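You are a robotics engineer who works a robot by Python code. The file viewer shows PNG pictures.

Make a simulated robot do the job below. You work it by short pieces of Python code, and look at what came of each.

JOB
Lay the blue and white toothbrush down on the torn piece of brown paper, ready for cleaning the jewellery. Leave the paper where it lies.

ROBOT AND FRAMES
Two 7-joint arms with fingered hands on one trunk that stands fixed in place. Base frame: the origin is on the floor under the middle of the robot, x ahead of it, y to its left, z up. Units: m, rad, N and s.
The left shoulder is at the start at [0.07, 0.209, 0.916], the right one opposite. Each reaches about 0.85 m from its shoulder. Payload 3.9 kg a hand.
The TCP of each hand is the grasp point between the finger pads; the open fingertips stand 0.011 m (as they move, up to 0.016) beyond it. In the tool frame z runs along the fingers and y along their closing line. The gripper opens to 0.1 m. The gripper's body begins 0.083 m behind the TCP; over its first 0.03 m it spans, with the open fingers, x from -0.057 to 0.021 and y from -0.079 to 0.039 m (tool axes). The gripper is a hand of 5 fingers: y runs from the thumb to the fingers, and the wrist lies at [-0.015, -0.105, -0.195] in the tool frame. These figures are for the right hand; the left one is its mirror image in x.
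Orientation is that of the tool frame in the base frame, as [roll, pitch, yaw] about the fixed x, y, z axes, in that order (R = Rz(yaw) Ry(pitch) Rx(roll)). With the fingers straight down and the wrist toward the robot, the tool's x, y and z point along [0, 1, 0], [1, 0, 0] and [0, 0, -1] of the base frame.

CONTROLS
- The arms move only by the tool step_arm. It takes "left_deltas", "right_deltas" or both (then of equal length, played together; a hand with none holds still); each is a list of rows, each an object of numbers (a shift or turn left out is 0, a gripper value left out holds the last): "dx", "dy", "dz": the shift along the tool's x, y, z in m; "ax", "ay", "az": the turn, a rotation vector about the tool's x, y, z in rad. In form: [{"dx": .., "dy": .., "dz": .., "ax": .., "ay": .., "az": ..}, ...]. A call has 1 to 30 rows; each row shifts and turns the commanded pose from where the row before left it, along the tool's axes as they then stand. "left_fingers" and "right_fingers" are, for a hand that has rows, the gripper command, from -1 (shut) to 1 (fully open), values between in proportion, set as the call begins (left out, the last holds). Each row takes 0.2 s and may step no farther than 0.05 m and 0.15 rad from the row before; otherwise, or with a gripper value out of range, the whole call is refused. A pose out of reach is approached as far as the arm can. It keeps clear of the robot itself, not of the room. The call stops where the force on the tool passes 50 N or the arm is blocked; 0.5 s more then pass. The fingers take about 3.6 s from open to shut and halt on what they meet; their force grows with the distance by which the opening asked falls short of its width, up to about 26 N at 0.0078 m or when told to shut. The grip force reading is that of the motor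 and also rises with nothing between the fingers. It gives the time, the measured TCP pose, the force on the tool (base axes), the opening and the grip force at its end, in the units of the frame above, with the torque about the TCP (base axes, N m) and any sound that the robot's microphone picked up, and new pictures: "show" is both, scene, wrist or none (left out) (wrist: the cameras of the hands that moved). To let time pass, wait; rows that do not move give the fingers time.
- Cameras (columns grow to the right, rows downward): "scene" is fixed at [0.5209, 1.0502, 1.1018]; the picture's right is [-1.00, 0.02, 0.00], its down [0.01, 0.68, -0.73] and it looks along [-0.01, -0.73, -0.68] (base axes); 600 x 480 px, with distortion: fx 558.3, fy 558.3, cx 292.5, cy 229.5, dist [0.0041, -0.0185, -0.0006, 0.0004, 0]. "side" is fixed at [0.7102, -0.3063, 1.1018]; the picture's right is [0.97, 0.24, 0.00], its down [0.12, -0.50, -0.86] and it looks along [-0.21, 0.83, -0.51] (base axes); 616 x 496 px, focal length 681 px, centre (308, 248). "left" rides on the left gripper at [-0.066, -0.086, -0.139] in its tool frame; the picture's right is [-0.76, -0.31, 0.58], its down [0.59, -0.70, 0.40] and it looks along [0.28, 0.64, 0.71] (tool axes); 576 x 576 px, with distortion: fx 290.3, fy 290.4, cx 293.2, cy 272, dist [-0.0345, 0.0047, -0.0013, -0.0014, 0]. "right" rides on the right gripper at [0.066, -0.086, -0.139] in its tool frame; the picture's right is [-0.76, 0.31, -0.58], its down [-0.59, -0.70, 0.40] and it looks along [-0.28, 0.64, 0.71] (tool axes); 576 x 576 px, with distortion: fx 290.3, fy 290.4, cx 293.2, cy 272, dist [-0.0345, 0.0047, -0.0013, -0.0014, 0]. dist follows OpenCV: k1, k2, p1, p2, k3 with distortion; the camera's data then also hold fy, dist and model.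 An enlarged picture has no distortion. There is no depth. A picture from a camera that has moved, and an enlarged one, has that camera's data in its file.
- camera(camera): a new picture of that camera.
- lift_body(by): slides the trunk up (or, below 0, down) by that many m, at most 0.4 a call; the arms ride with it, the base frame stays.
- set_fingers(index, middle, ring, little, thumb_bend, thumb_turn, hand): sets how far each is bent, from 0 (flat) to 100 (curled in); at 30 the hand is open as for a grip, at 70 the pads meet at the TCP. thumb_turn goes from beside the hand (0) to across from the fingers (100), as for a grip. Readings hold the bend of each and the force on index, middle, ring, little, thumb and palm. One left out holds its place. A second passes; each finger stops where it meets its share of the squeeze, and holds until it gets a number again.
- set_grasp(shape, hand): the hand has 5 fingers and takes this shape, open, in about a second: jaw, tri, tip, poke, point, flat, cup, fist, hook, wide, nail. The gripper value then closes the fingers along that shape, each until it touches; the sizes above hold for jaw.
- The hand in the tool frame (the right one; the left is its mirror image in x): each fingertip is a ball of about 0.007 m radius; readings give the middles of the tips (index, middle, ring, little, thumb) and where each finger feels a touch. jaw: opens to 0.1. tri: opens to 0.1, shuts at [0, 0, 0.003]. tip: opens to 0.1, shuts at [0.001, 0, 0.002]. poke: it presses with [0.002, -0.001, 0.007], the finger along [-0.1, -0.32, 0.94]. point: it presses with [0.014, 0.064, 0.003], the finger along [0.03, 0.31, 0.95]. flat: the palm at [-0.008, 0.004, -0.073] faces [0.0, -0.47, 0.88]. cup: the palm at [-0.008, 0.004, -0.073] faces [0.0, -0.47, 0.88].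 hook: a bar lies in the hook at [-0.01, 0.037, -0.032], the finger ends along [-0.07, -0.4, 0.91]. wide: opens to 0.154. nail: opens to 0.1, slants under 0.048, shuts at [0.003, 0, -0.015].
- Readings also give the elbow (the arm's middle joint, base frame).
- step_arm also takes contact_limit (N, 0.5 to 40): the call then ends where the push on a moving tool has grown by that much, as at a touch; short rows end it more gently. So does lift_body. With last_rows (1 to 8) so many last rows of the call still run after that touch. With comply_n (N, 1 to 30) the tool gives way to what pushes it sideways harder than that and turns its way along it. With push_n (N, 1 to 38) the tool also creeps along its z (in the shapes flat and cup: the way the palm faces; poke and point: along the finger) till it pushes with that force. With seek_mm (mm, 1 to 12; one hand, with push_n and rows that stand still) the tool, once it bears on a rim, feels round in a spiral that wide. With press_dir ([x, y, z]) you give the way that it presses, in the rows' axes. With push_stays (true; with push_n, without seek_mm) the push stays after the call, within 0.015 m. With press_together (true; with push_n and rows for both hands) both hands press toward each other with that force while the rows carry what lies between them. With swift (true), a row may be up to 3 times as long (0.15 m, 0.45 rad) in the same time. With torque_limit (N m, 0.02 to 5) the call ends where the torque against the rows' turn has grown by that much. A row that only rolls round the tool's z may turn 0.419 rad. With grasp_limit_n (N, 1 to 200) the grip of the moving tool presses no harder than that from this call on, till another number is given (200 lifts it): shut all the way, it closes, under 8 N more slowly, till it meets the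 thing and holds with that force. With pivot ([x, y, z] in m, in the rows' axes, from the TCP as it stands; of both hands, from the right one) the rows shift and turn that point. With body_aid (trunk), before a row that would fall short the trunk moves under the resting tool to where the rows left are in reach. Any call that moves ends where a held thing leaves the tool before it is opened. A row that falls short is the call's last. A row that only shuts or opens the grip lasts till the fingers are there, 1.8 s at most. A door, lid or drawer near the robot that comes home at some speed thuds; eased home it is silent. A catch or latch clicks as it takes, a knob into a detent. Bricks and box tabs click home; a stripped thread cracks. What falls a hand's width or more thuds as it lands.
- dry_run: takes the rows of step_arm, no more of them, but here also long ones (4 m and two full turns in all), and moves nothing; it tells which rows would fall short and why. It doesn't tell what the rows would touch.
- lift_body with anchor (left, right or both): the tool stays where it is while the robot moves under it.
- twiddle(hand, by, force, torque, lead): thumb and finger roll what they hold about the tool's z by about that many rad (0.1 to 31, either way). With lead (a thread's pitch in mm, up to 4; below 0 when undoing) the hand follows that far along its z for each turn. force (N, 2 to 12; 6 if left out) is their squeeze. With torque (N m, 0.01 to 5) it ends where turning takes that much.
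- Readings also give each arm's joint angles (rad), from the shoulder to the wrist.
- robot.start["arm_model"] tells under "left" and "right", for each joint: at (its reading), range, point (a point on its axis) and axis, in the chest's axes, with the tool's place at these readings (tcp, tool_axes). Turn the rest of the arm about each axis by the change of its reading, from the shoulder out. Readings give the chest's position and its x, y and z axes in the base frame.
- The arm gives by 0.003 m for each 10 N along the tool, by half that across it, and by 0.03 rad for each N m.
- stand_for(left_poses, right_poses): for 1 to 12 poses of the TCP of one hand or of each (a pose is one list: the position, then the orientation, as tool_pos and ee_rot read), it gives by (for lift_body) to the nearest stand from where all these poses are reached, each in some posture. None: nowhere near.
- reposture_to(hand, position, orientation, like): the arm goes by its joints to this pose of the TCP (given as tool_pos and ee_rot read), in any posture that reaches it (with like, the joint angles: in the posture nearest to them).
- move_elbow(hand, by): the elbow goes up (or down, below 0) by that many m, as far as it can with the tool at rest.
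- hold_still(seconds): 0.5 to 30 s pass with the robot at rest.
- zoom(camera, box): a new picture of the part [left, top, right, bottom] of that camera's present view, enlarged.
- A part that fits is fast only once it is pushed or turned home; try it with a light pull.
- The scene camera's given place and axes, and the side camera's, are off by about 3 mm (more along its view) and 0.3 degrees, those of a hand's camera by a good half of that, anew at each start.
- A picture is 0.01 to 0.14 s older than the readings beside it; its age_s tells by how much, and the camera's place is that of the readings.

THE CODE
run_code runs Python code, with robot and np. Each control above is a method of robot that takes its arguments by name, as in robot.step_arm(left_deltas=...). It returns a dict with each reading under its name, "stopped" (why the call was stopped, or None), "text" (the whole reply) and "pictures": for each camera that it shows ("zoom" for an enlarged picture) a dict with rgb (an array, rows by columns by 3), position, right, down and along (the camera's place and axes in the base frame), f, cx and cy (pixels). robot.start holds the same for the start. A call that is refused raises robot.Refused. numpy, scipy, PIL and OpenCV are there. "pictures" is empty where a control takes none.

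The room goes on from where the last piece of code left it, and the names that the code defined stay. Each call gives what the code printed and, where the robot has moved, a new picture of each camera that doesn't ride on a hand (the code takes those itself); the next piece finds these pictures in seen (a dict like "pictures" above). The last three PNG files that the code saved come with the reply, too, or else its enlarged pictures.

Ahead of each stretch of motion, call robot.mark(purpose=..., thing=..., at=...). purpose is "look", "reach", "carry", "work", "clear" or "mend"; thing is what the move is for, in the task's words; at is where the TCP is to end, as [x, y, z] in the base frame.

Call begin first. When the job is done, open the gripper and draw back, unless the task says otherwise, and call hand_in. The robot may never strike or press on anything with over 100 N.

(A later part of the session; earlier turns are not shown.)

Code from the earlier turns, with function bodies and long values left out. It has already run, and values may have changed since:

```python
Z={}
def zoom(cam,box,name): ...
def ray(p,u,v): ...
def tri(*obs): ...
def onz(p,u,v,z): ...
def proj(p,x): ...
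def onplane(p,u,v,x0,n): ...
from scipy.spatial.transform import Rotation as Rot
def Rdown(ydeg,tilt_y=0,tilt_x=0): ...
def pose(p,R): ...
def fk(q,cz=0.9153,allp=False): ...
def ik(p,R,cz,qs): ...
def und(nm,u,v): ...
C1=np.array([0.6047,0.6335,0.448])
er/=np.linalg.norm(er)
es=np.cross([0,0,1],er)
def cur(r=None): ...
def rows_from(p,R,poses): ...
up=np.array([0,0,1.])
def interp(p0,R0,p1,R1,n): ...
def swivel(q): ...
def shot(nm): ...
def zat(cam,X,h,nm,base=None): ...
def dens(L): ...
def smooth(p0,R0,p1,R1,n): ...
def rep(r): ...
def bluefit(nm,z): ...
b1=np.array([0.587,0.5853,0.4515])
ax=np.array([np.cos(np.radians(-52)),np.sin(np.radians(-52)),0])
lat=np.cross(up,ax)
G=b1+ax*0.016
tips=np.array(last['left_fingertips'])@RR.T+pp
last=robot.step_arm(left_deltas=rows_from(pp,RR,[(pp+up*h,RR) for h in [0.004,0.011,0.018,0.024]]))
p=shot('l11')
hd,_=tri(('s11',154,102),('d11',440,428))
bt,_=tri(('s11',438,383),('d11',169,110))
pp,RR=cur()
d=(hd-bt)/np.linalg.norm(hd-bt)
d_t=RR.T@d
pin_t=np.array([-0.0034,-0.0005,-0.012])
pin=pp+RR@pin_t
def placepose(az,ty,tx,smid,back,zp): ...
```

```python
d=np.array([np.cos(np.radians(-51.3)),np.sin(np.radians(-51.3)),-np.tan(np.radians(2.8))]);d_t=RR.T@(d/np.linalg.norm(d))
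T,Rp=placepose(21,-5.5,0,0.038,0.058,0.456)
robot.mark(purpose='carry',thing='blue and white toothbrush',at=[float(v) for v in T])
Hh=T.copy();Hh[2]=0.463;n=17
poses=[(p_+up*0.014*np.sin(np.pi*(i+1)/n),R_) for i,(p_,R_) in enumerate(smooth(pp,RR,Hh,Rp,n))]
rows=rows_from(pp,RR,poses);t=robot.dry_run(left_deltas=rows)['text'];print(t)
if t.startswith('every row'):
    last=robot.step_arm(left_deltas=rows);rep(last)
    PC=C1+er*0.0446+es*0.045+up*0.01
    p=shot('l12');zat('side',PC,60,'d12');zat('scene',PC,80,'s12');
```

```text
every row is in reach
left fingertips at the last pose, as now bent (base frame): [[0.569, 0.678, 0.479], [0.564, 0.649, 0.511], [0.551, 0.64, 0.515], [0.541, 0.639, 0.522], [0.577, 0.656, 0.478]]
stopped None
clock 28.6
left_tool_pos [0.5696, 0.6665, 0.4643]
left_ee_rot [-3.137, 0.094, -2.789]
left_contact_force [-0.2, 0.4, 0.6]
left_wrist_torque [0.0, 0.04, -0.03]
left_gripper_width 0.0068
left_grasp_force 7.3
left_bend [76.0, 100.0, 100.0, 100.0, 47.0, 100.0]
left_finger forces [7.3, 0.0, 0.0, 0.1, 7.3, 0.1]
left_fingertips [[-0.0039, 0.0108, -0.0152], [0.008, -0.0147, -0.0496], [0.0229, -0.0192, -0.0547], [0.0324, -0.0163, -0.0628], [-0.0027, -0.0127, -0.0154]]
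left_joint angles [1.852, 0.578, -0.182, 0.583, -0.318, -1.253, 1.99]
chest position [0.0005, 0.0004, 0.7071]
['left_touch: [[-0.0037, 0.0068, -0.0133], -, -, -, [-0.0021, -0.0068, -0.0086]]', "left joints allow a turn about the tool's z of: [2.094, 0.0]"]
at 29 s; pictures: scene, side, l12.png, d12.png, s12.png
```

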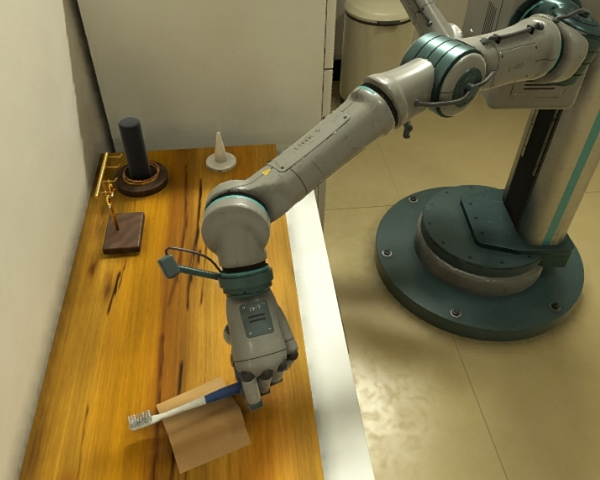

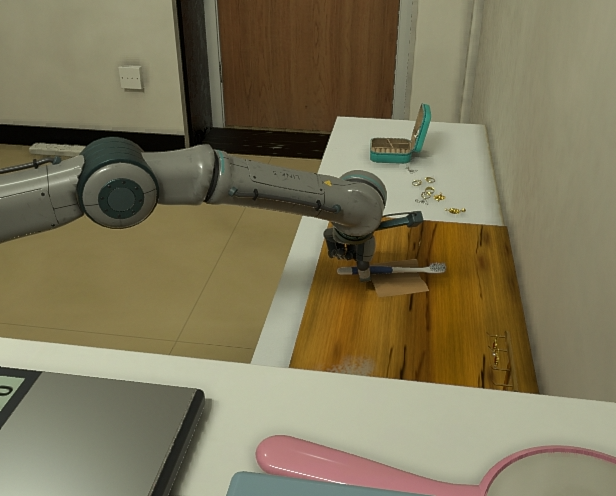

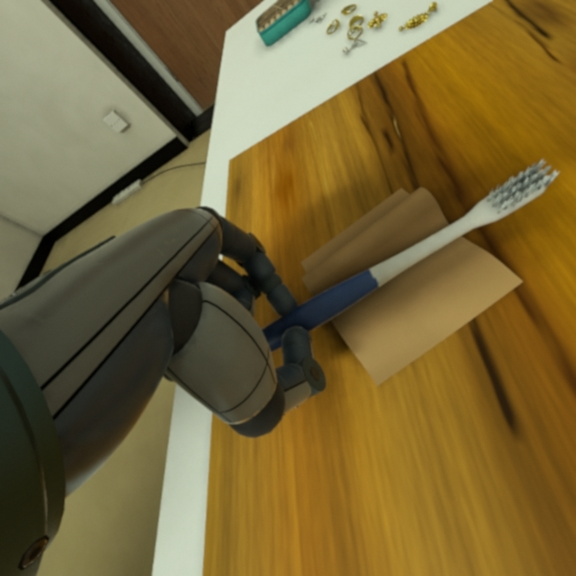

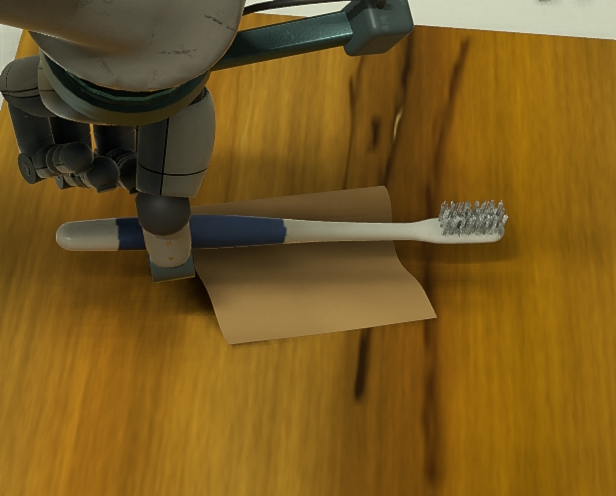

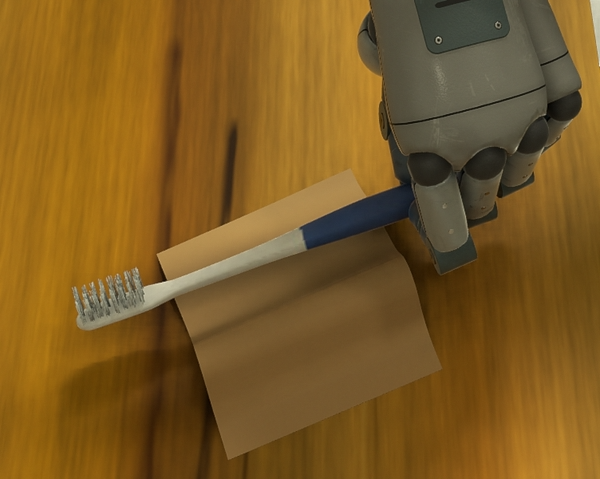

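```python
def pf(x): return np.array([(x-C1)@er,(x-C1)@es,x[2]])
for n_,o in {'c1':[('s12',351,169),('d12',231,344)],'c2':[('s12',157,254),('d12',437,317)],'head':[('s12',77,322),('d12',504,234)],'neck':[('s12',175,288),('d12',412,231)],'b2':[('s12',303,239),('d12',285,231)]}.items():
    x,e_=tri(*o);print(n_,pf(x),e_)
pp,RR=cur();print('pinch',pf(pp+RR@pin_t),[pf(pp+RR@t) for t in np.array(last['left_fingertips'])[[0,4]]])
for u,v in [(378,385),(523,282),(402,187),(302,264)]: print(pf(onz(*und('l12',u,v),0.4455)))
print([proj('s12',pp+RR@t) for t in [[-0.0039,0.0108,-0.0152],[-0.0027,-0.0127,-0.0154]]],proj('s12',C1),proj('d12',pp+RR@[-0.0027,-0.033,-0.0154]),proj('d12',C1))
zat('left',pp+RR@pin_t+er*0.02,85,'l12b',Z['l12']);zat('scene',pp+RR@pin_t,40,'s12b');zat('side',pp+RR@pin_t,40,'d12b');
```

```text
c1 [ 0.0003 -0.0004  0.4481] [0.0044, 0.0044]
c2 [0.0898 0.0002 0.448 ] [0.005, 0.005]
head [0.1282 0.0265 0.4669] [0.0051, 0.0051]
neck [0.0889 0.0322 0.47  ] [0.0047, 0.0047]
b2 [0.0348 0.0377 0.4738] [0.0046, 0.0046]
pinch [-0.0143  0.0446  0.4766] [array([-0.0129,  0.0558,  0.4797]), array([-0.0167,  0.0326,  0.4799])]
[ 0.0024 -0.0019  0.4455]
[ 0.0912 -0.0025  0.4455]
[0.095  0.0961 0.4455]
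[0.0048 0.0994 0.4455]
[array([435.7811, 216.9272]), array([421.5007, 169.8911])] [361.9691 168.3118] [190.3923 266.9854] [240.882 343.864]
at 29 s; pictures: l12b.png, s12b.png, d12b.png
```

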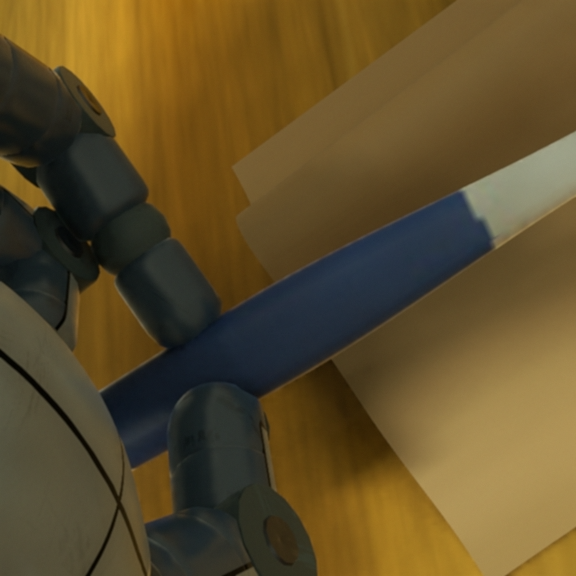

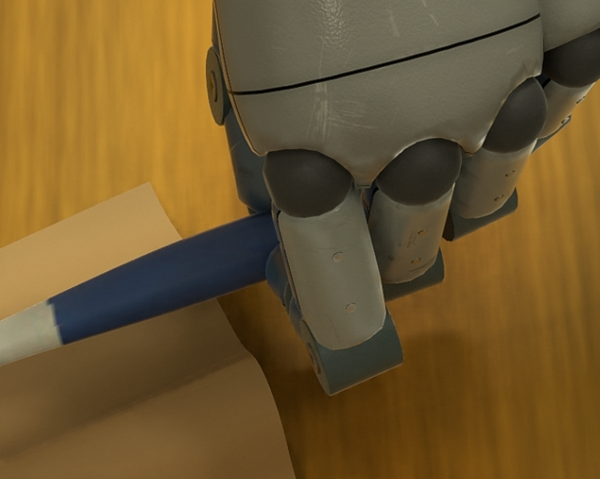

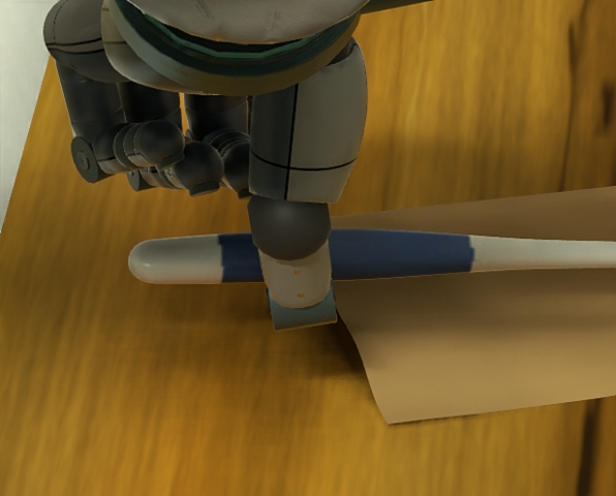

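```python
T=pp+er*0.004+es*0.0015-up*0.0175
robot.mark(purpose='carry',thing='blue and white toothbrush',at=[float(v) for v in T])
poses=[(pp+(T-pp)*[a,a,b],RR) for a,b in [(0.4,0.15),(0.8,0.38),(1,0.6),(1,0.78),(1,0.92),(1,1)]]
last=robot.step_arm(left_deltas=rows_from(pp,RR,poses),contact_limit=2.5);rep(last)
pp,RR=cur();print('pinch',pf(pp+RR@pin_t))
p=shot('l13');zat('side',PC,60,'d13');zat('scene',PC,80,'s13');
```

```text
stopped None
clock 30.1
left_tool_pos [0.5741, 0.6701, 0.445]
left_ee_rot [-3.136, 0.092, -2.791]
left_contact_force [-0.5, -0.5, -0.1]
left_wrist_torque [-0.02, 0.04, -0.01]
left_gripper_width 0.0068
left_grasp_force 6.8
left_bend [76.0, 100.0, 100.0, 100.0, 47.0, 100.0]
left_finger forces [7.3, 0.1, 0.0, 0.0, 7.3, 0.0]
left_fingertips [[-0.0039, 0.0108, -0.0152], [0.008, -0.0147, -0.0496], [0.0229, -0.0192, -0.0547], [0.0324, -0.0163, -0.0628], [-0.0027, -0.0127, -0.0154]]
left_joint angles [1.744, 0.588, -0.145, 0.469, -0.281, -1.271, 1.972]
chest position [0.0005, 0.0004, 0.707]
['left_touch: [[-0.0036, 0.0075, -0.0134], -, -, -, [-0.0022, -0.0073, -0.0083]]', "left joints allow a turn about the tool's z of: [2.094, 0.0]"]
pinch [-0.0087  0.0458  0.4573]
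at 30 s; pictures: scene, side, l13.png, d13.png, s13.png
```

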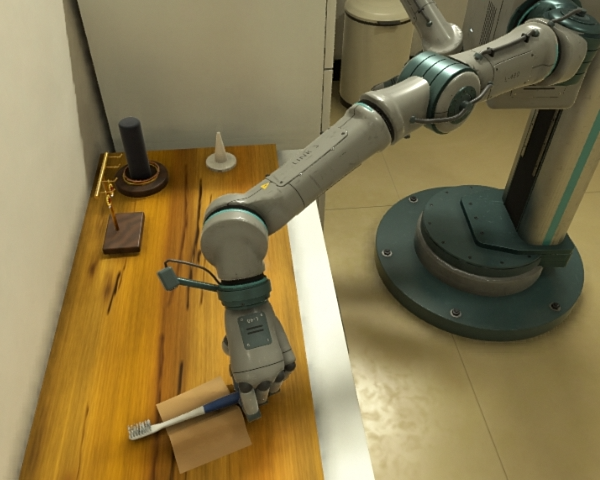

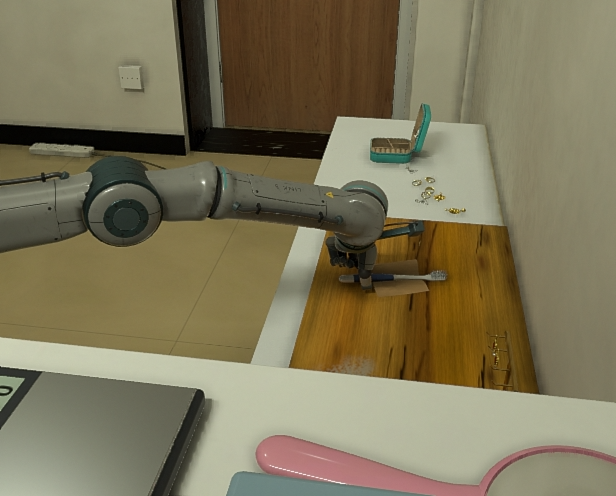

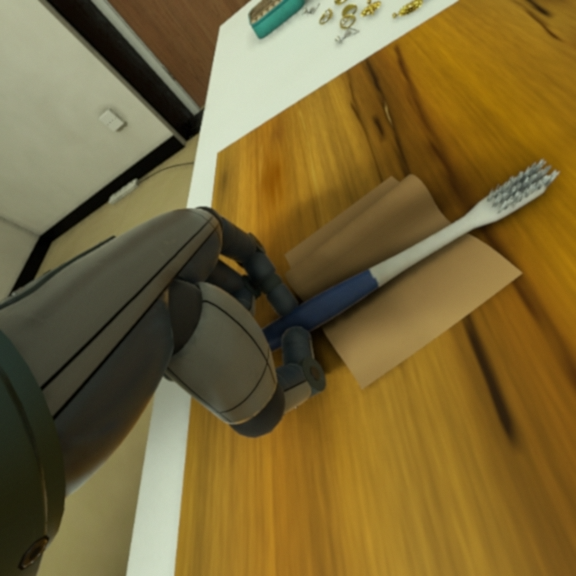

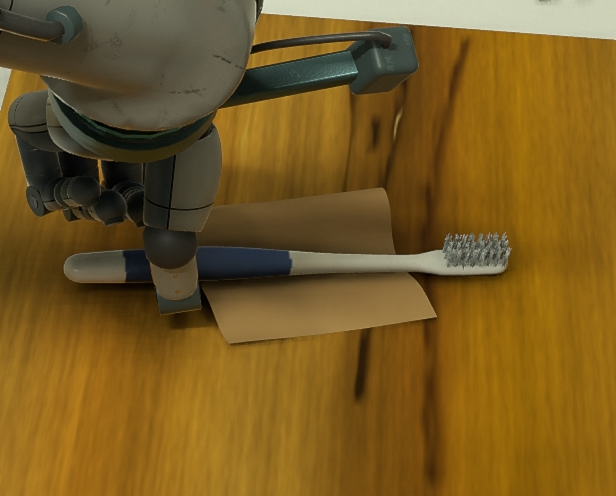

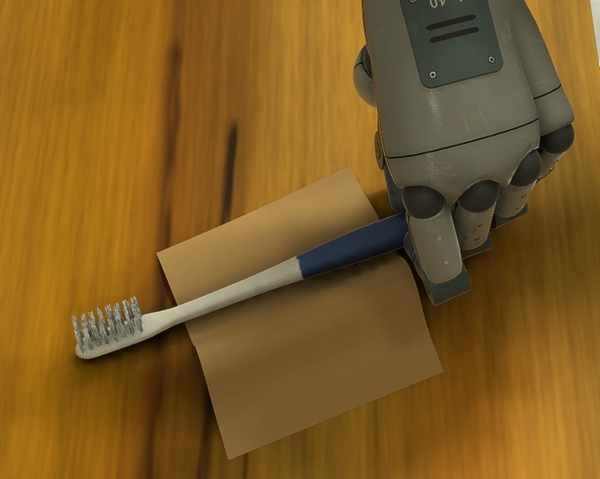

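```python
for n_,o in {'c1':[('s13',350,167),('d13',229,343)],'c2':[('s13',157,253),('d13',437,318)],'head':[('s13',76,351),('d13',507,265)],'neck':[('s13',175,316),('d13',414,263)],'b2':[('s13',300,268),('d13',290,263)]}.items():
    x,e_=tri(*o);print(n_,pf(x),e_)
zat('left',pp+RR@pin_t+er*0.02,85,'l13b',Z['l13']);zat('scene',pp+RR@pin_t,40,'s13b');zat('side',PC+er*0.05,40,'d13b');
```

```text
c1 [-0.0001 -0.0008  0.4489] [0.005, 0.005]
c2 [ 0.0896 -0.0003  0.4479] [0.005, 0.005]
head [0.1324 0.0284 0.4496] [0.0053, 0.0053]
neck [0.0921 0.0339 0.4526] [0.0048, 0.0048]
b2 [0.0388 0.0395 0.4564] [0.0047, 0.0047]
at 30 s; pictures: l13b.png, s13b.png, d13b.png
```

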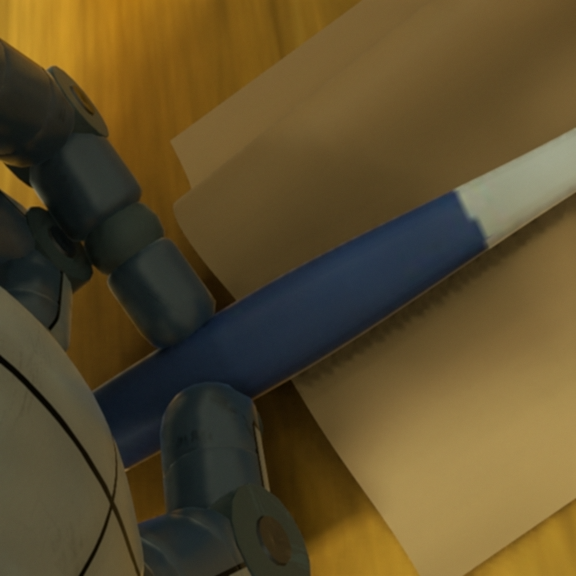

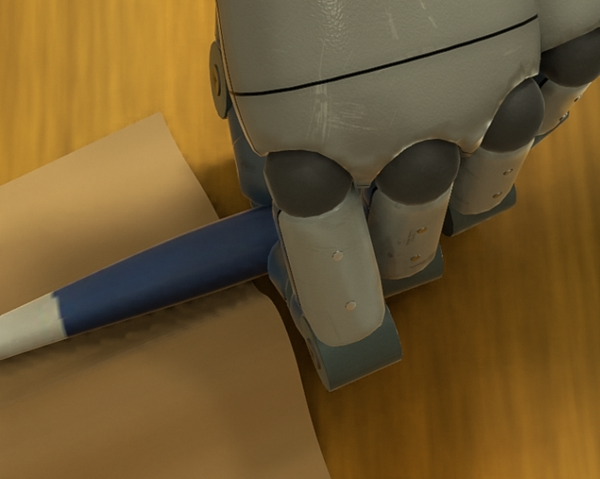

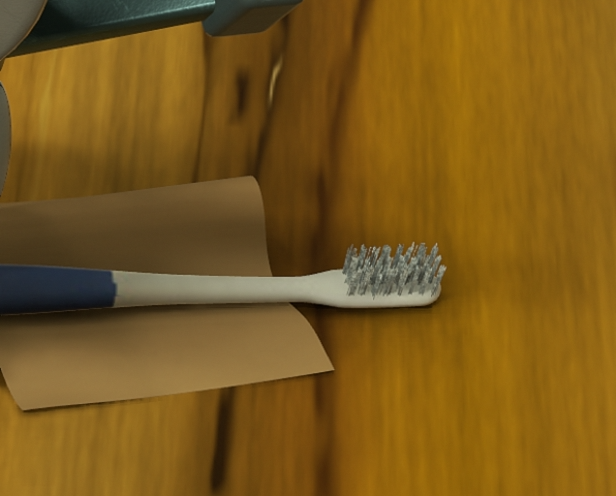

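```python
last=robot.step_arm(left_deltas=rows_from(pp,RR,[(pp-up*h,RR) for h in [0.0018,0.003]]),contact_limit=2.5);print(last['stopped'],last['left_tool_pos'])
pp,RR=cur()
robot.mark(purpose='clear',thing='blue and white toothbrush',at=[0.50,0.58,0.58])
last=robot.step_arm(left_deltas=[{'dz':0.0}],left_fingers=-0.45);rep(last)
pp,RR=cur();print([pf(pp+RR@t) for t in np.array(last['left_fingertips'])])
p=shot('l14');zat('left',pp+RR@pin_t+er*0.01,85,'l14b',p);zat('scene',PC,80,'s14');
```

```text
None [0.5729, 0.6708, 0.4434]
stopped None
clock 32.3
left_tool_pos [0.5739, 0.6696, 0.4435]
left_ee_rot [-3.136, 0.095, -2.79]
left_contact_force [-0.3, 0.7, 0.2]
left_wrist_torque [0.02, -0.01, 0.02]
left_gripper_width 0.0276
left_grasp_force 0.1
left_bend [70.0, 92.0, 95.0, 97.0, 47.0, 100.0]
left_finger forces [0.0, 0.0, 0.1, 0.0, 0.1, 0.0]
left_fingertips [[-0.0031, 0.0213, -0.0124], [0.0074, -0.0122, -0.0338], [0.0245, -0.0173, -0.043], [0.0324, -0.0158, -0.0516], [-0.0032, -0.0221, -0.0154]]
left_joint angles [1.724, 0.588, -0.136, 0.447, -0.274, -1.276, 1.969]
chest position [0.0005, 0.0004, 0.707]
["left joints allow a turn about the tool's z of: [2.094, 0.0]"]
[array([-0.007 ,  0.0671,  0.456 ]), array([-0.0232,  0.0354,  0.4765]), array([-0.0415,  0.0324,  0.4841]), array([-0.05  ,  0.0349,  0.4919]), array([-0.0121,  0.024 ,  0.4593])]
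at 32 s; pictures: scene, side, l14.png, l14b.png, s14.png
```

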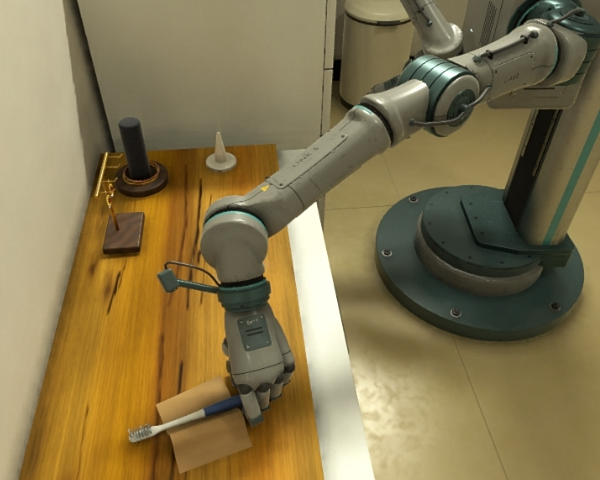

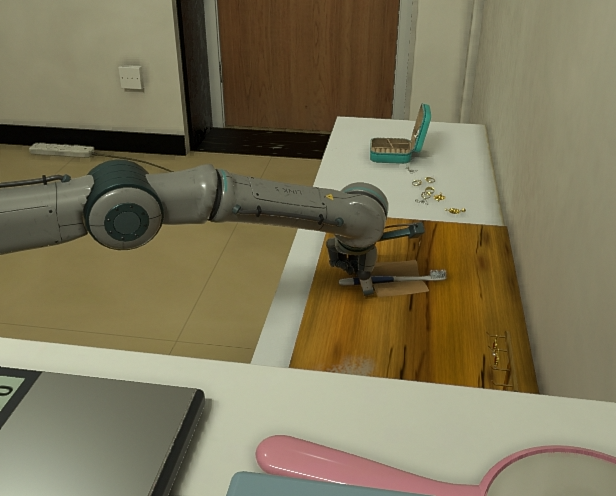

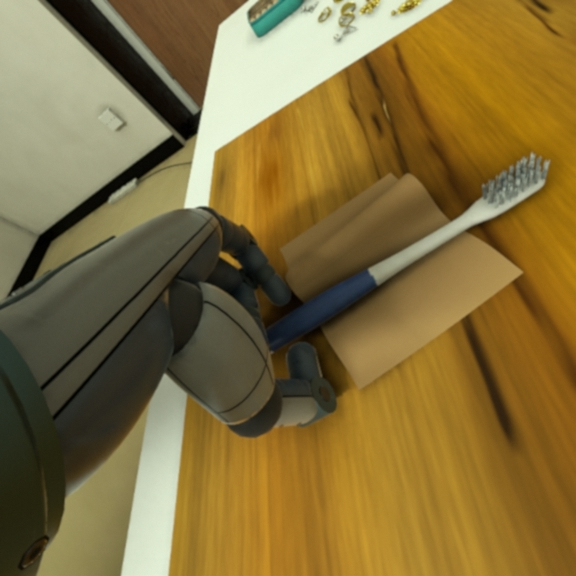

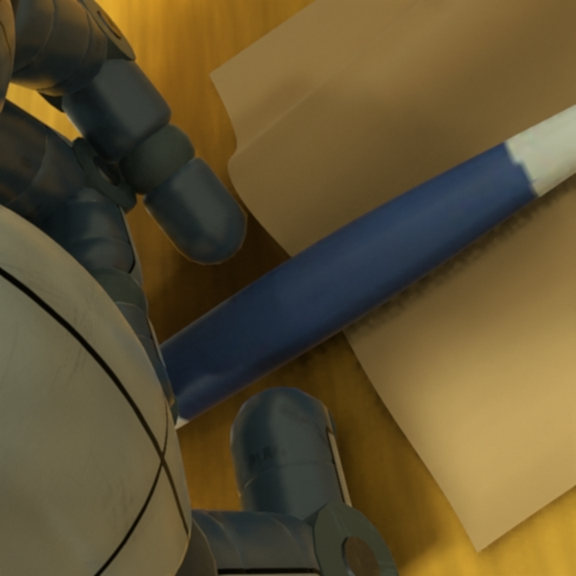

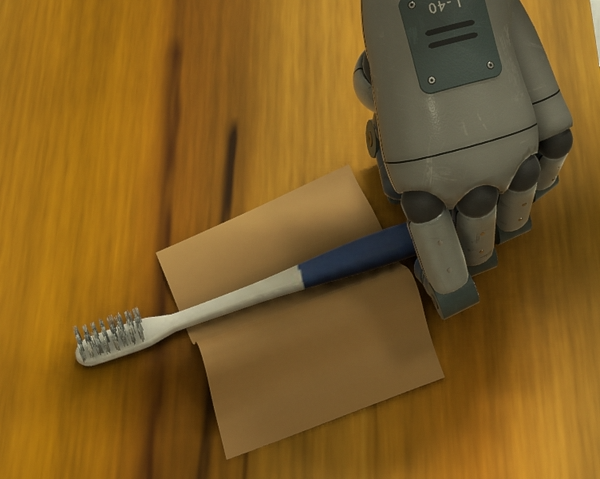

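```python
bd=np.array([np.cos(np.radians(21)),np.sin(np.radians(21)),0])
poses=[(pp-bd*a+up*h,RR) for a,h in [(0.003,0.003),(0.008,0.011),(0.014,0.024),(0.021,0.04)]]
last=robot.step_arm(left_deltas=rows_from(pp,RR,poses));print(last['stopped'],last['left_tool_pos'])
rows=rows_from(*poses[-1],smooth(*poses[-1],np.array([0.48,0.59,0.59]),Rdown(95,-5,0),13))
t=robot.dry_run(left_deltas=rows)['text'];print(t)
if t.startswith('every row') and not last['stopped']:
    last=robot.step_arm(left_deltas=rows,left_fingers=1);rep(last)
zat('side',PC,70,'d15');zat('scene',PC,80,'s15');zoom('scene',[60,100,330,320],'sall2');
```

```text
None [0.5535, 0.6627, 0.4837]
every row is in reach
left fingertips at the last pose, as now bent (base frame): [[0.48, 0.612, 0.602], [0.471, 0.578, 0.621], [0.454, 0.571, 0.628], [0.445, 0.571, 0.635], [0.484, 0.569, 0.604]]
stopped None
clock 36.5
left_tool_pos [0.4802, 0.5911, 0.588]
left_ee_rot [3.141, 0.09, -3.046]
left_contact_force [0.6, -1.1, 0.2]
left_wrist_torque [-0.03, -0.02, 0.04]
left_gripper_width 0.0999
left_grasp_force 0.0
left_bend [30.0, 91.0, 93.0, 96.0, 28.0, 98.0]
left_finger forces [0.0, 0.0, 0.0, 0.0, 0.1, 0.1]
left_fingertips [[-0.0005, 0.0549, -0.001], [0.0082, -0.0118, -0.0317], [0.0246, -0.0175, -0.0409], [0.0325, -0.016, -0.0491], [0.0008, -0.0571, 0.003]]
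left_joint angles [2.723, 0.375, -0.487, 1.592, -0.677, -0.939, 1.929]
chest position [-0.0001, 0.0005, 0.7056]
["left joints allow a turn about the tool's z of: [0.698, -1.222]"]
{'position': array([0.5209, 1.0502, 1.1018]), 'right': array([-0.9998,  0.0174,  0.    ]), 'down': array([ 0.0118,  0.6798, -0.7333]), 'along': array([-0.0128, -0.7332, -0.6799]), 'f': 1214.8, 'cx': 512.2, 'cy': 281.5, 'age_s': 0.114} (479, 600, 3)
at 37 s; pictures: scene, side, d15.png, s15.png, sall2.png
```

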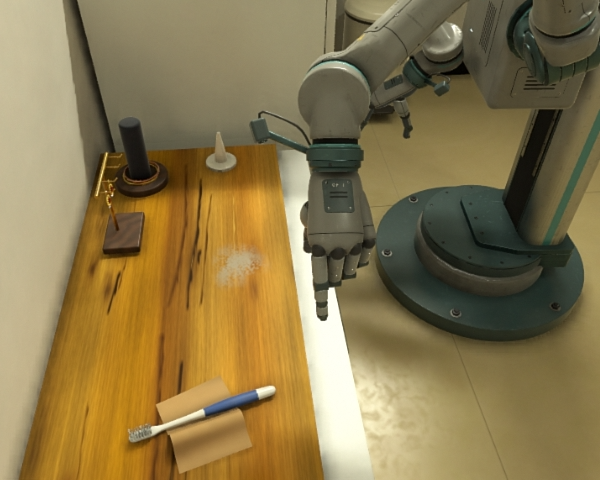

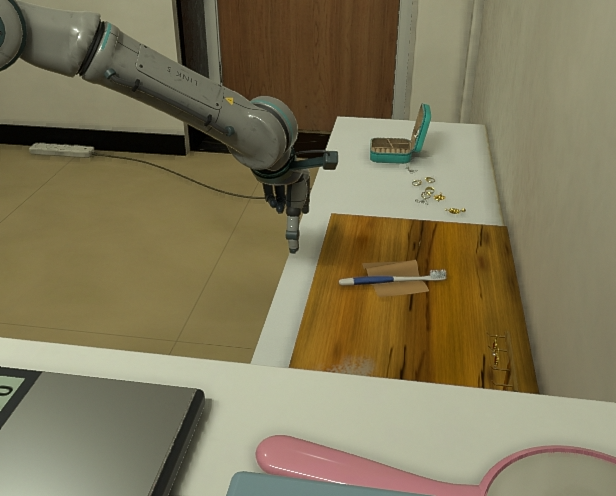

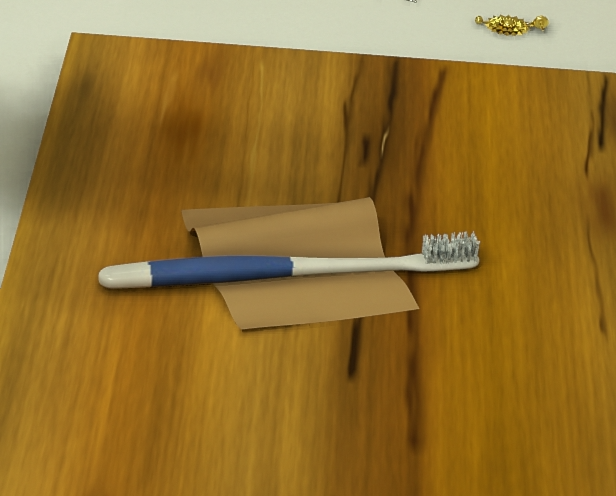

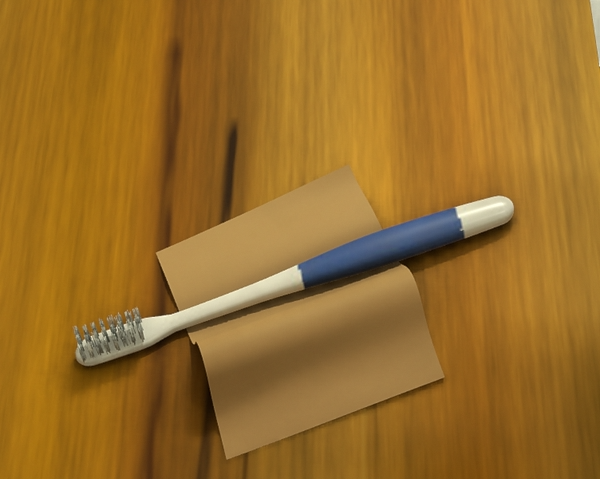

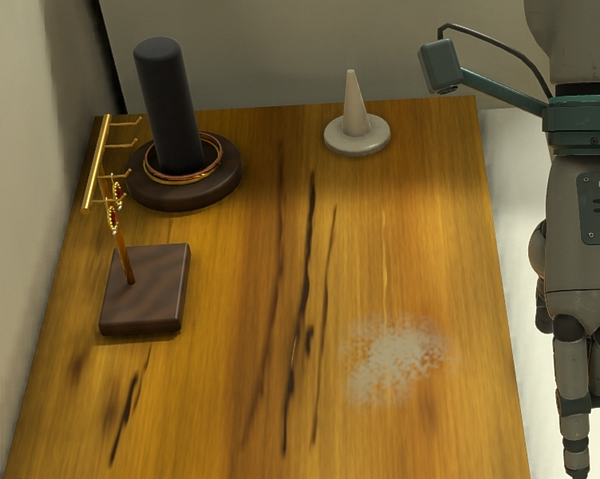

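Request:
hand_in()

```text
Handed in.
```

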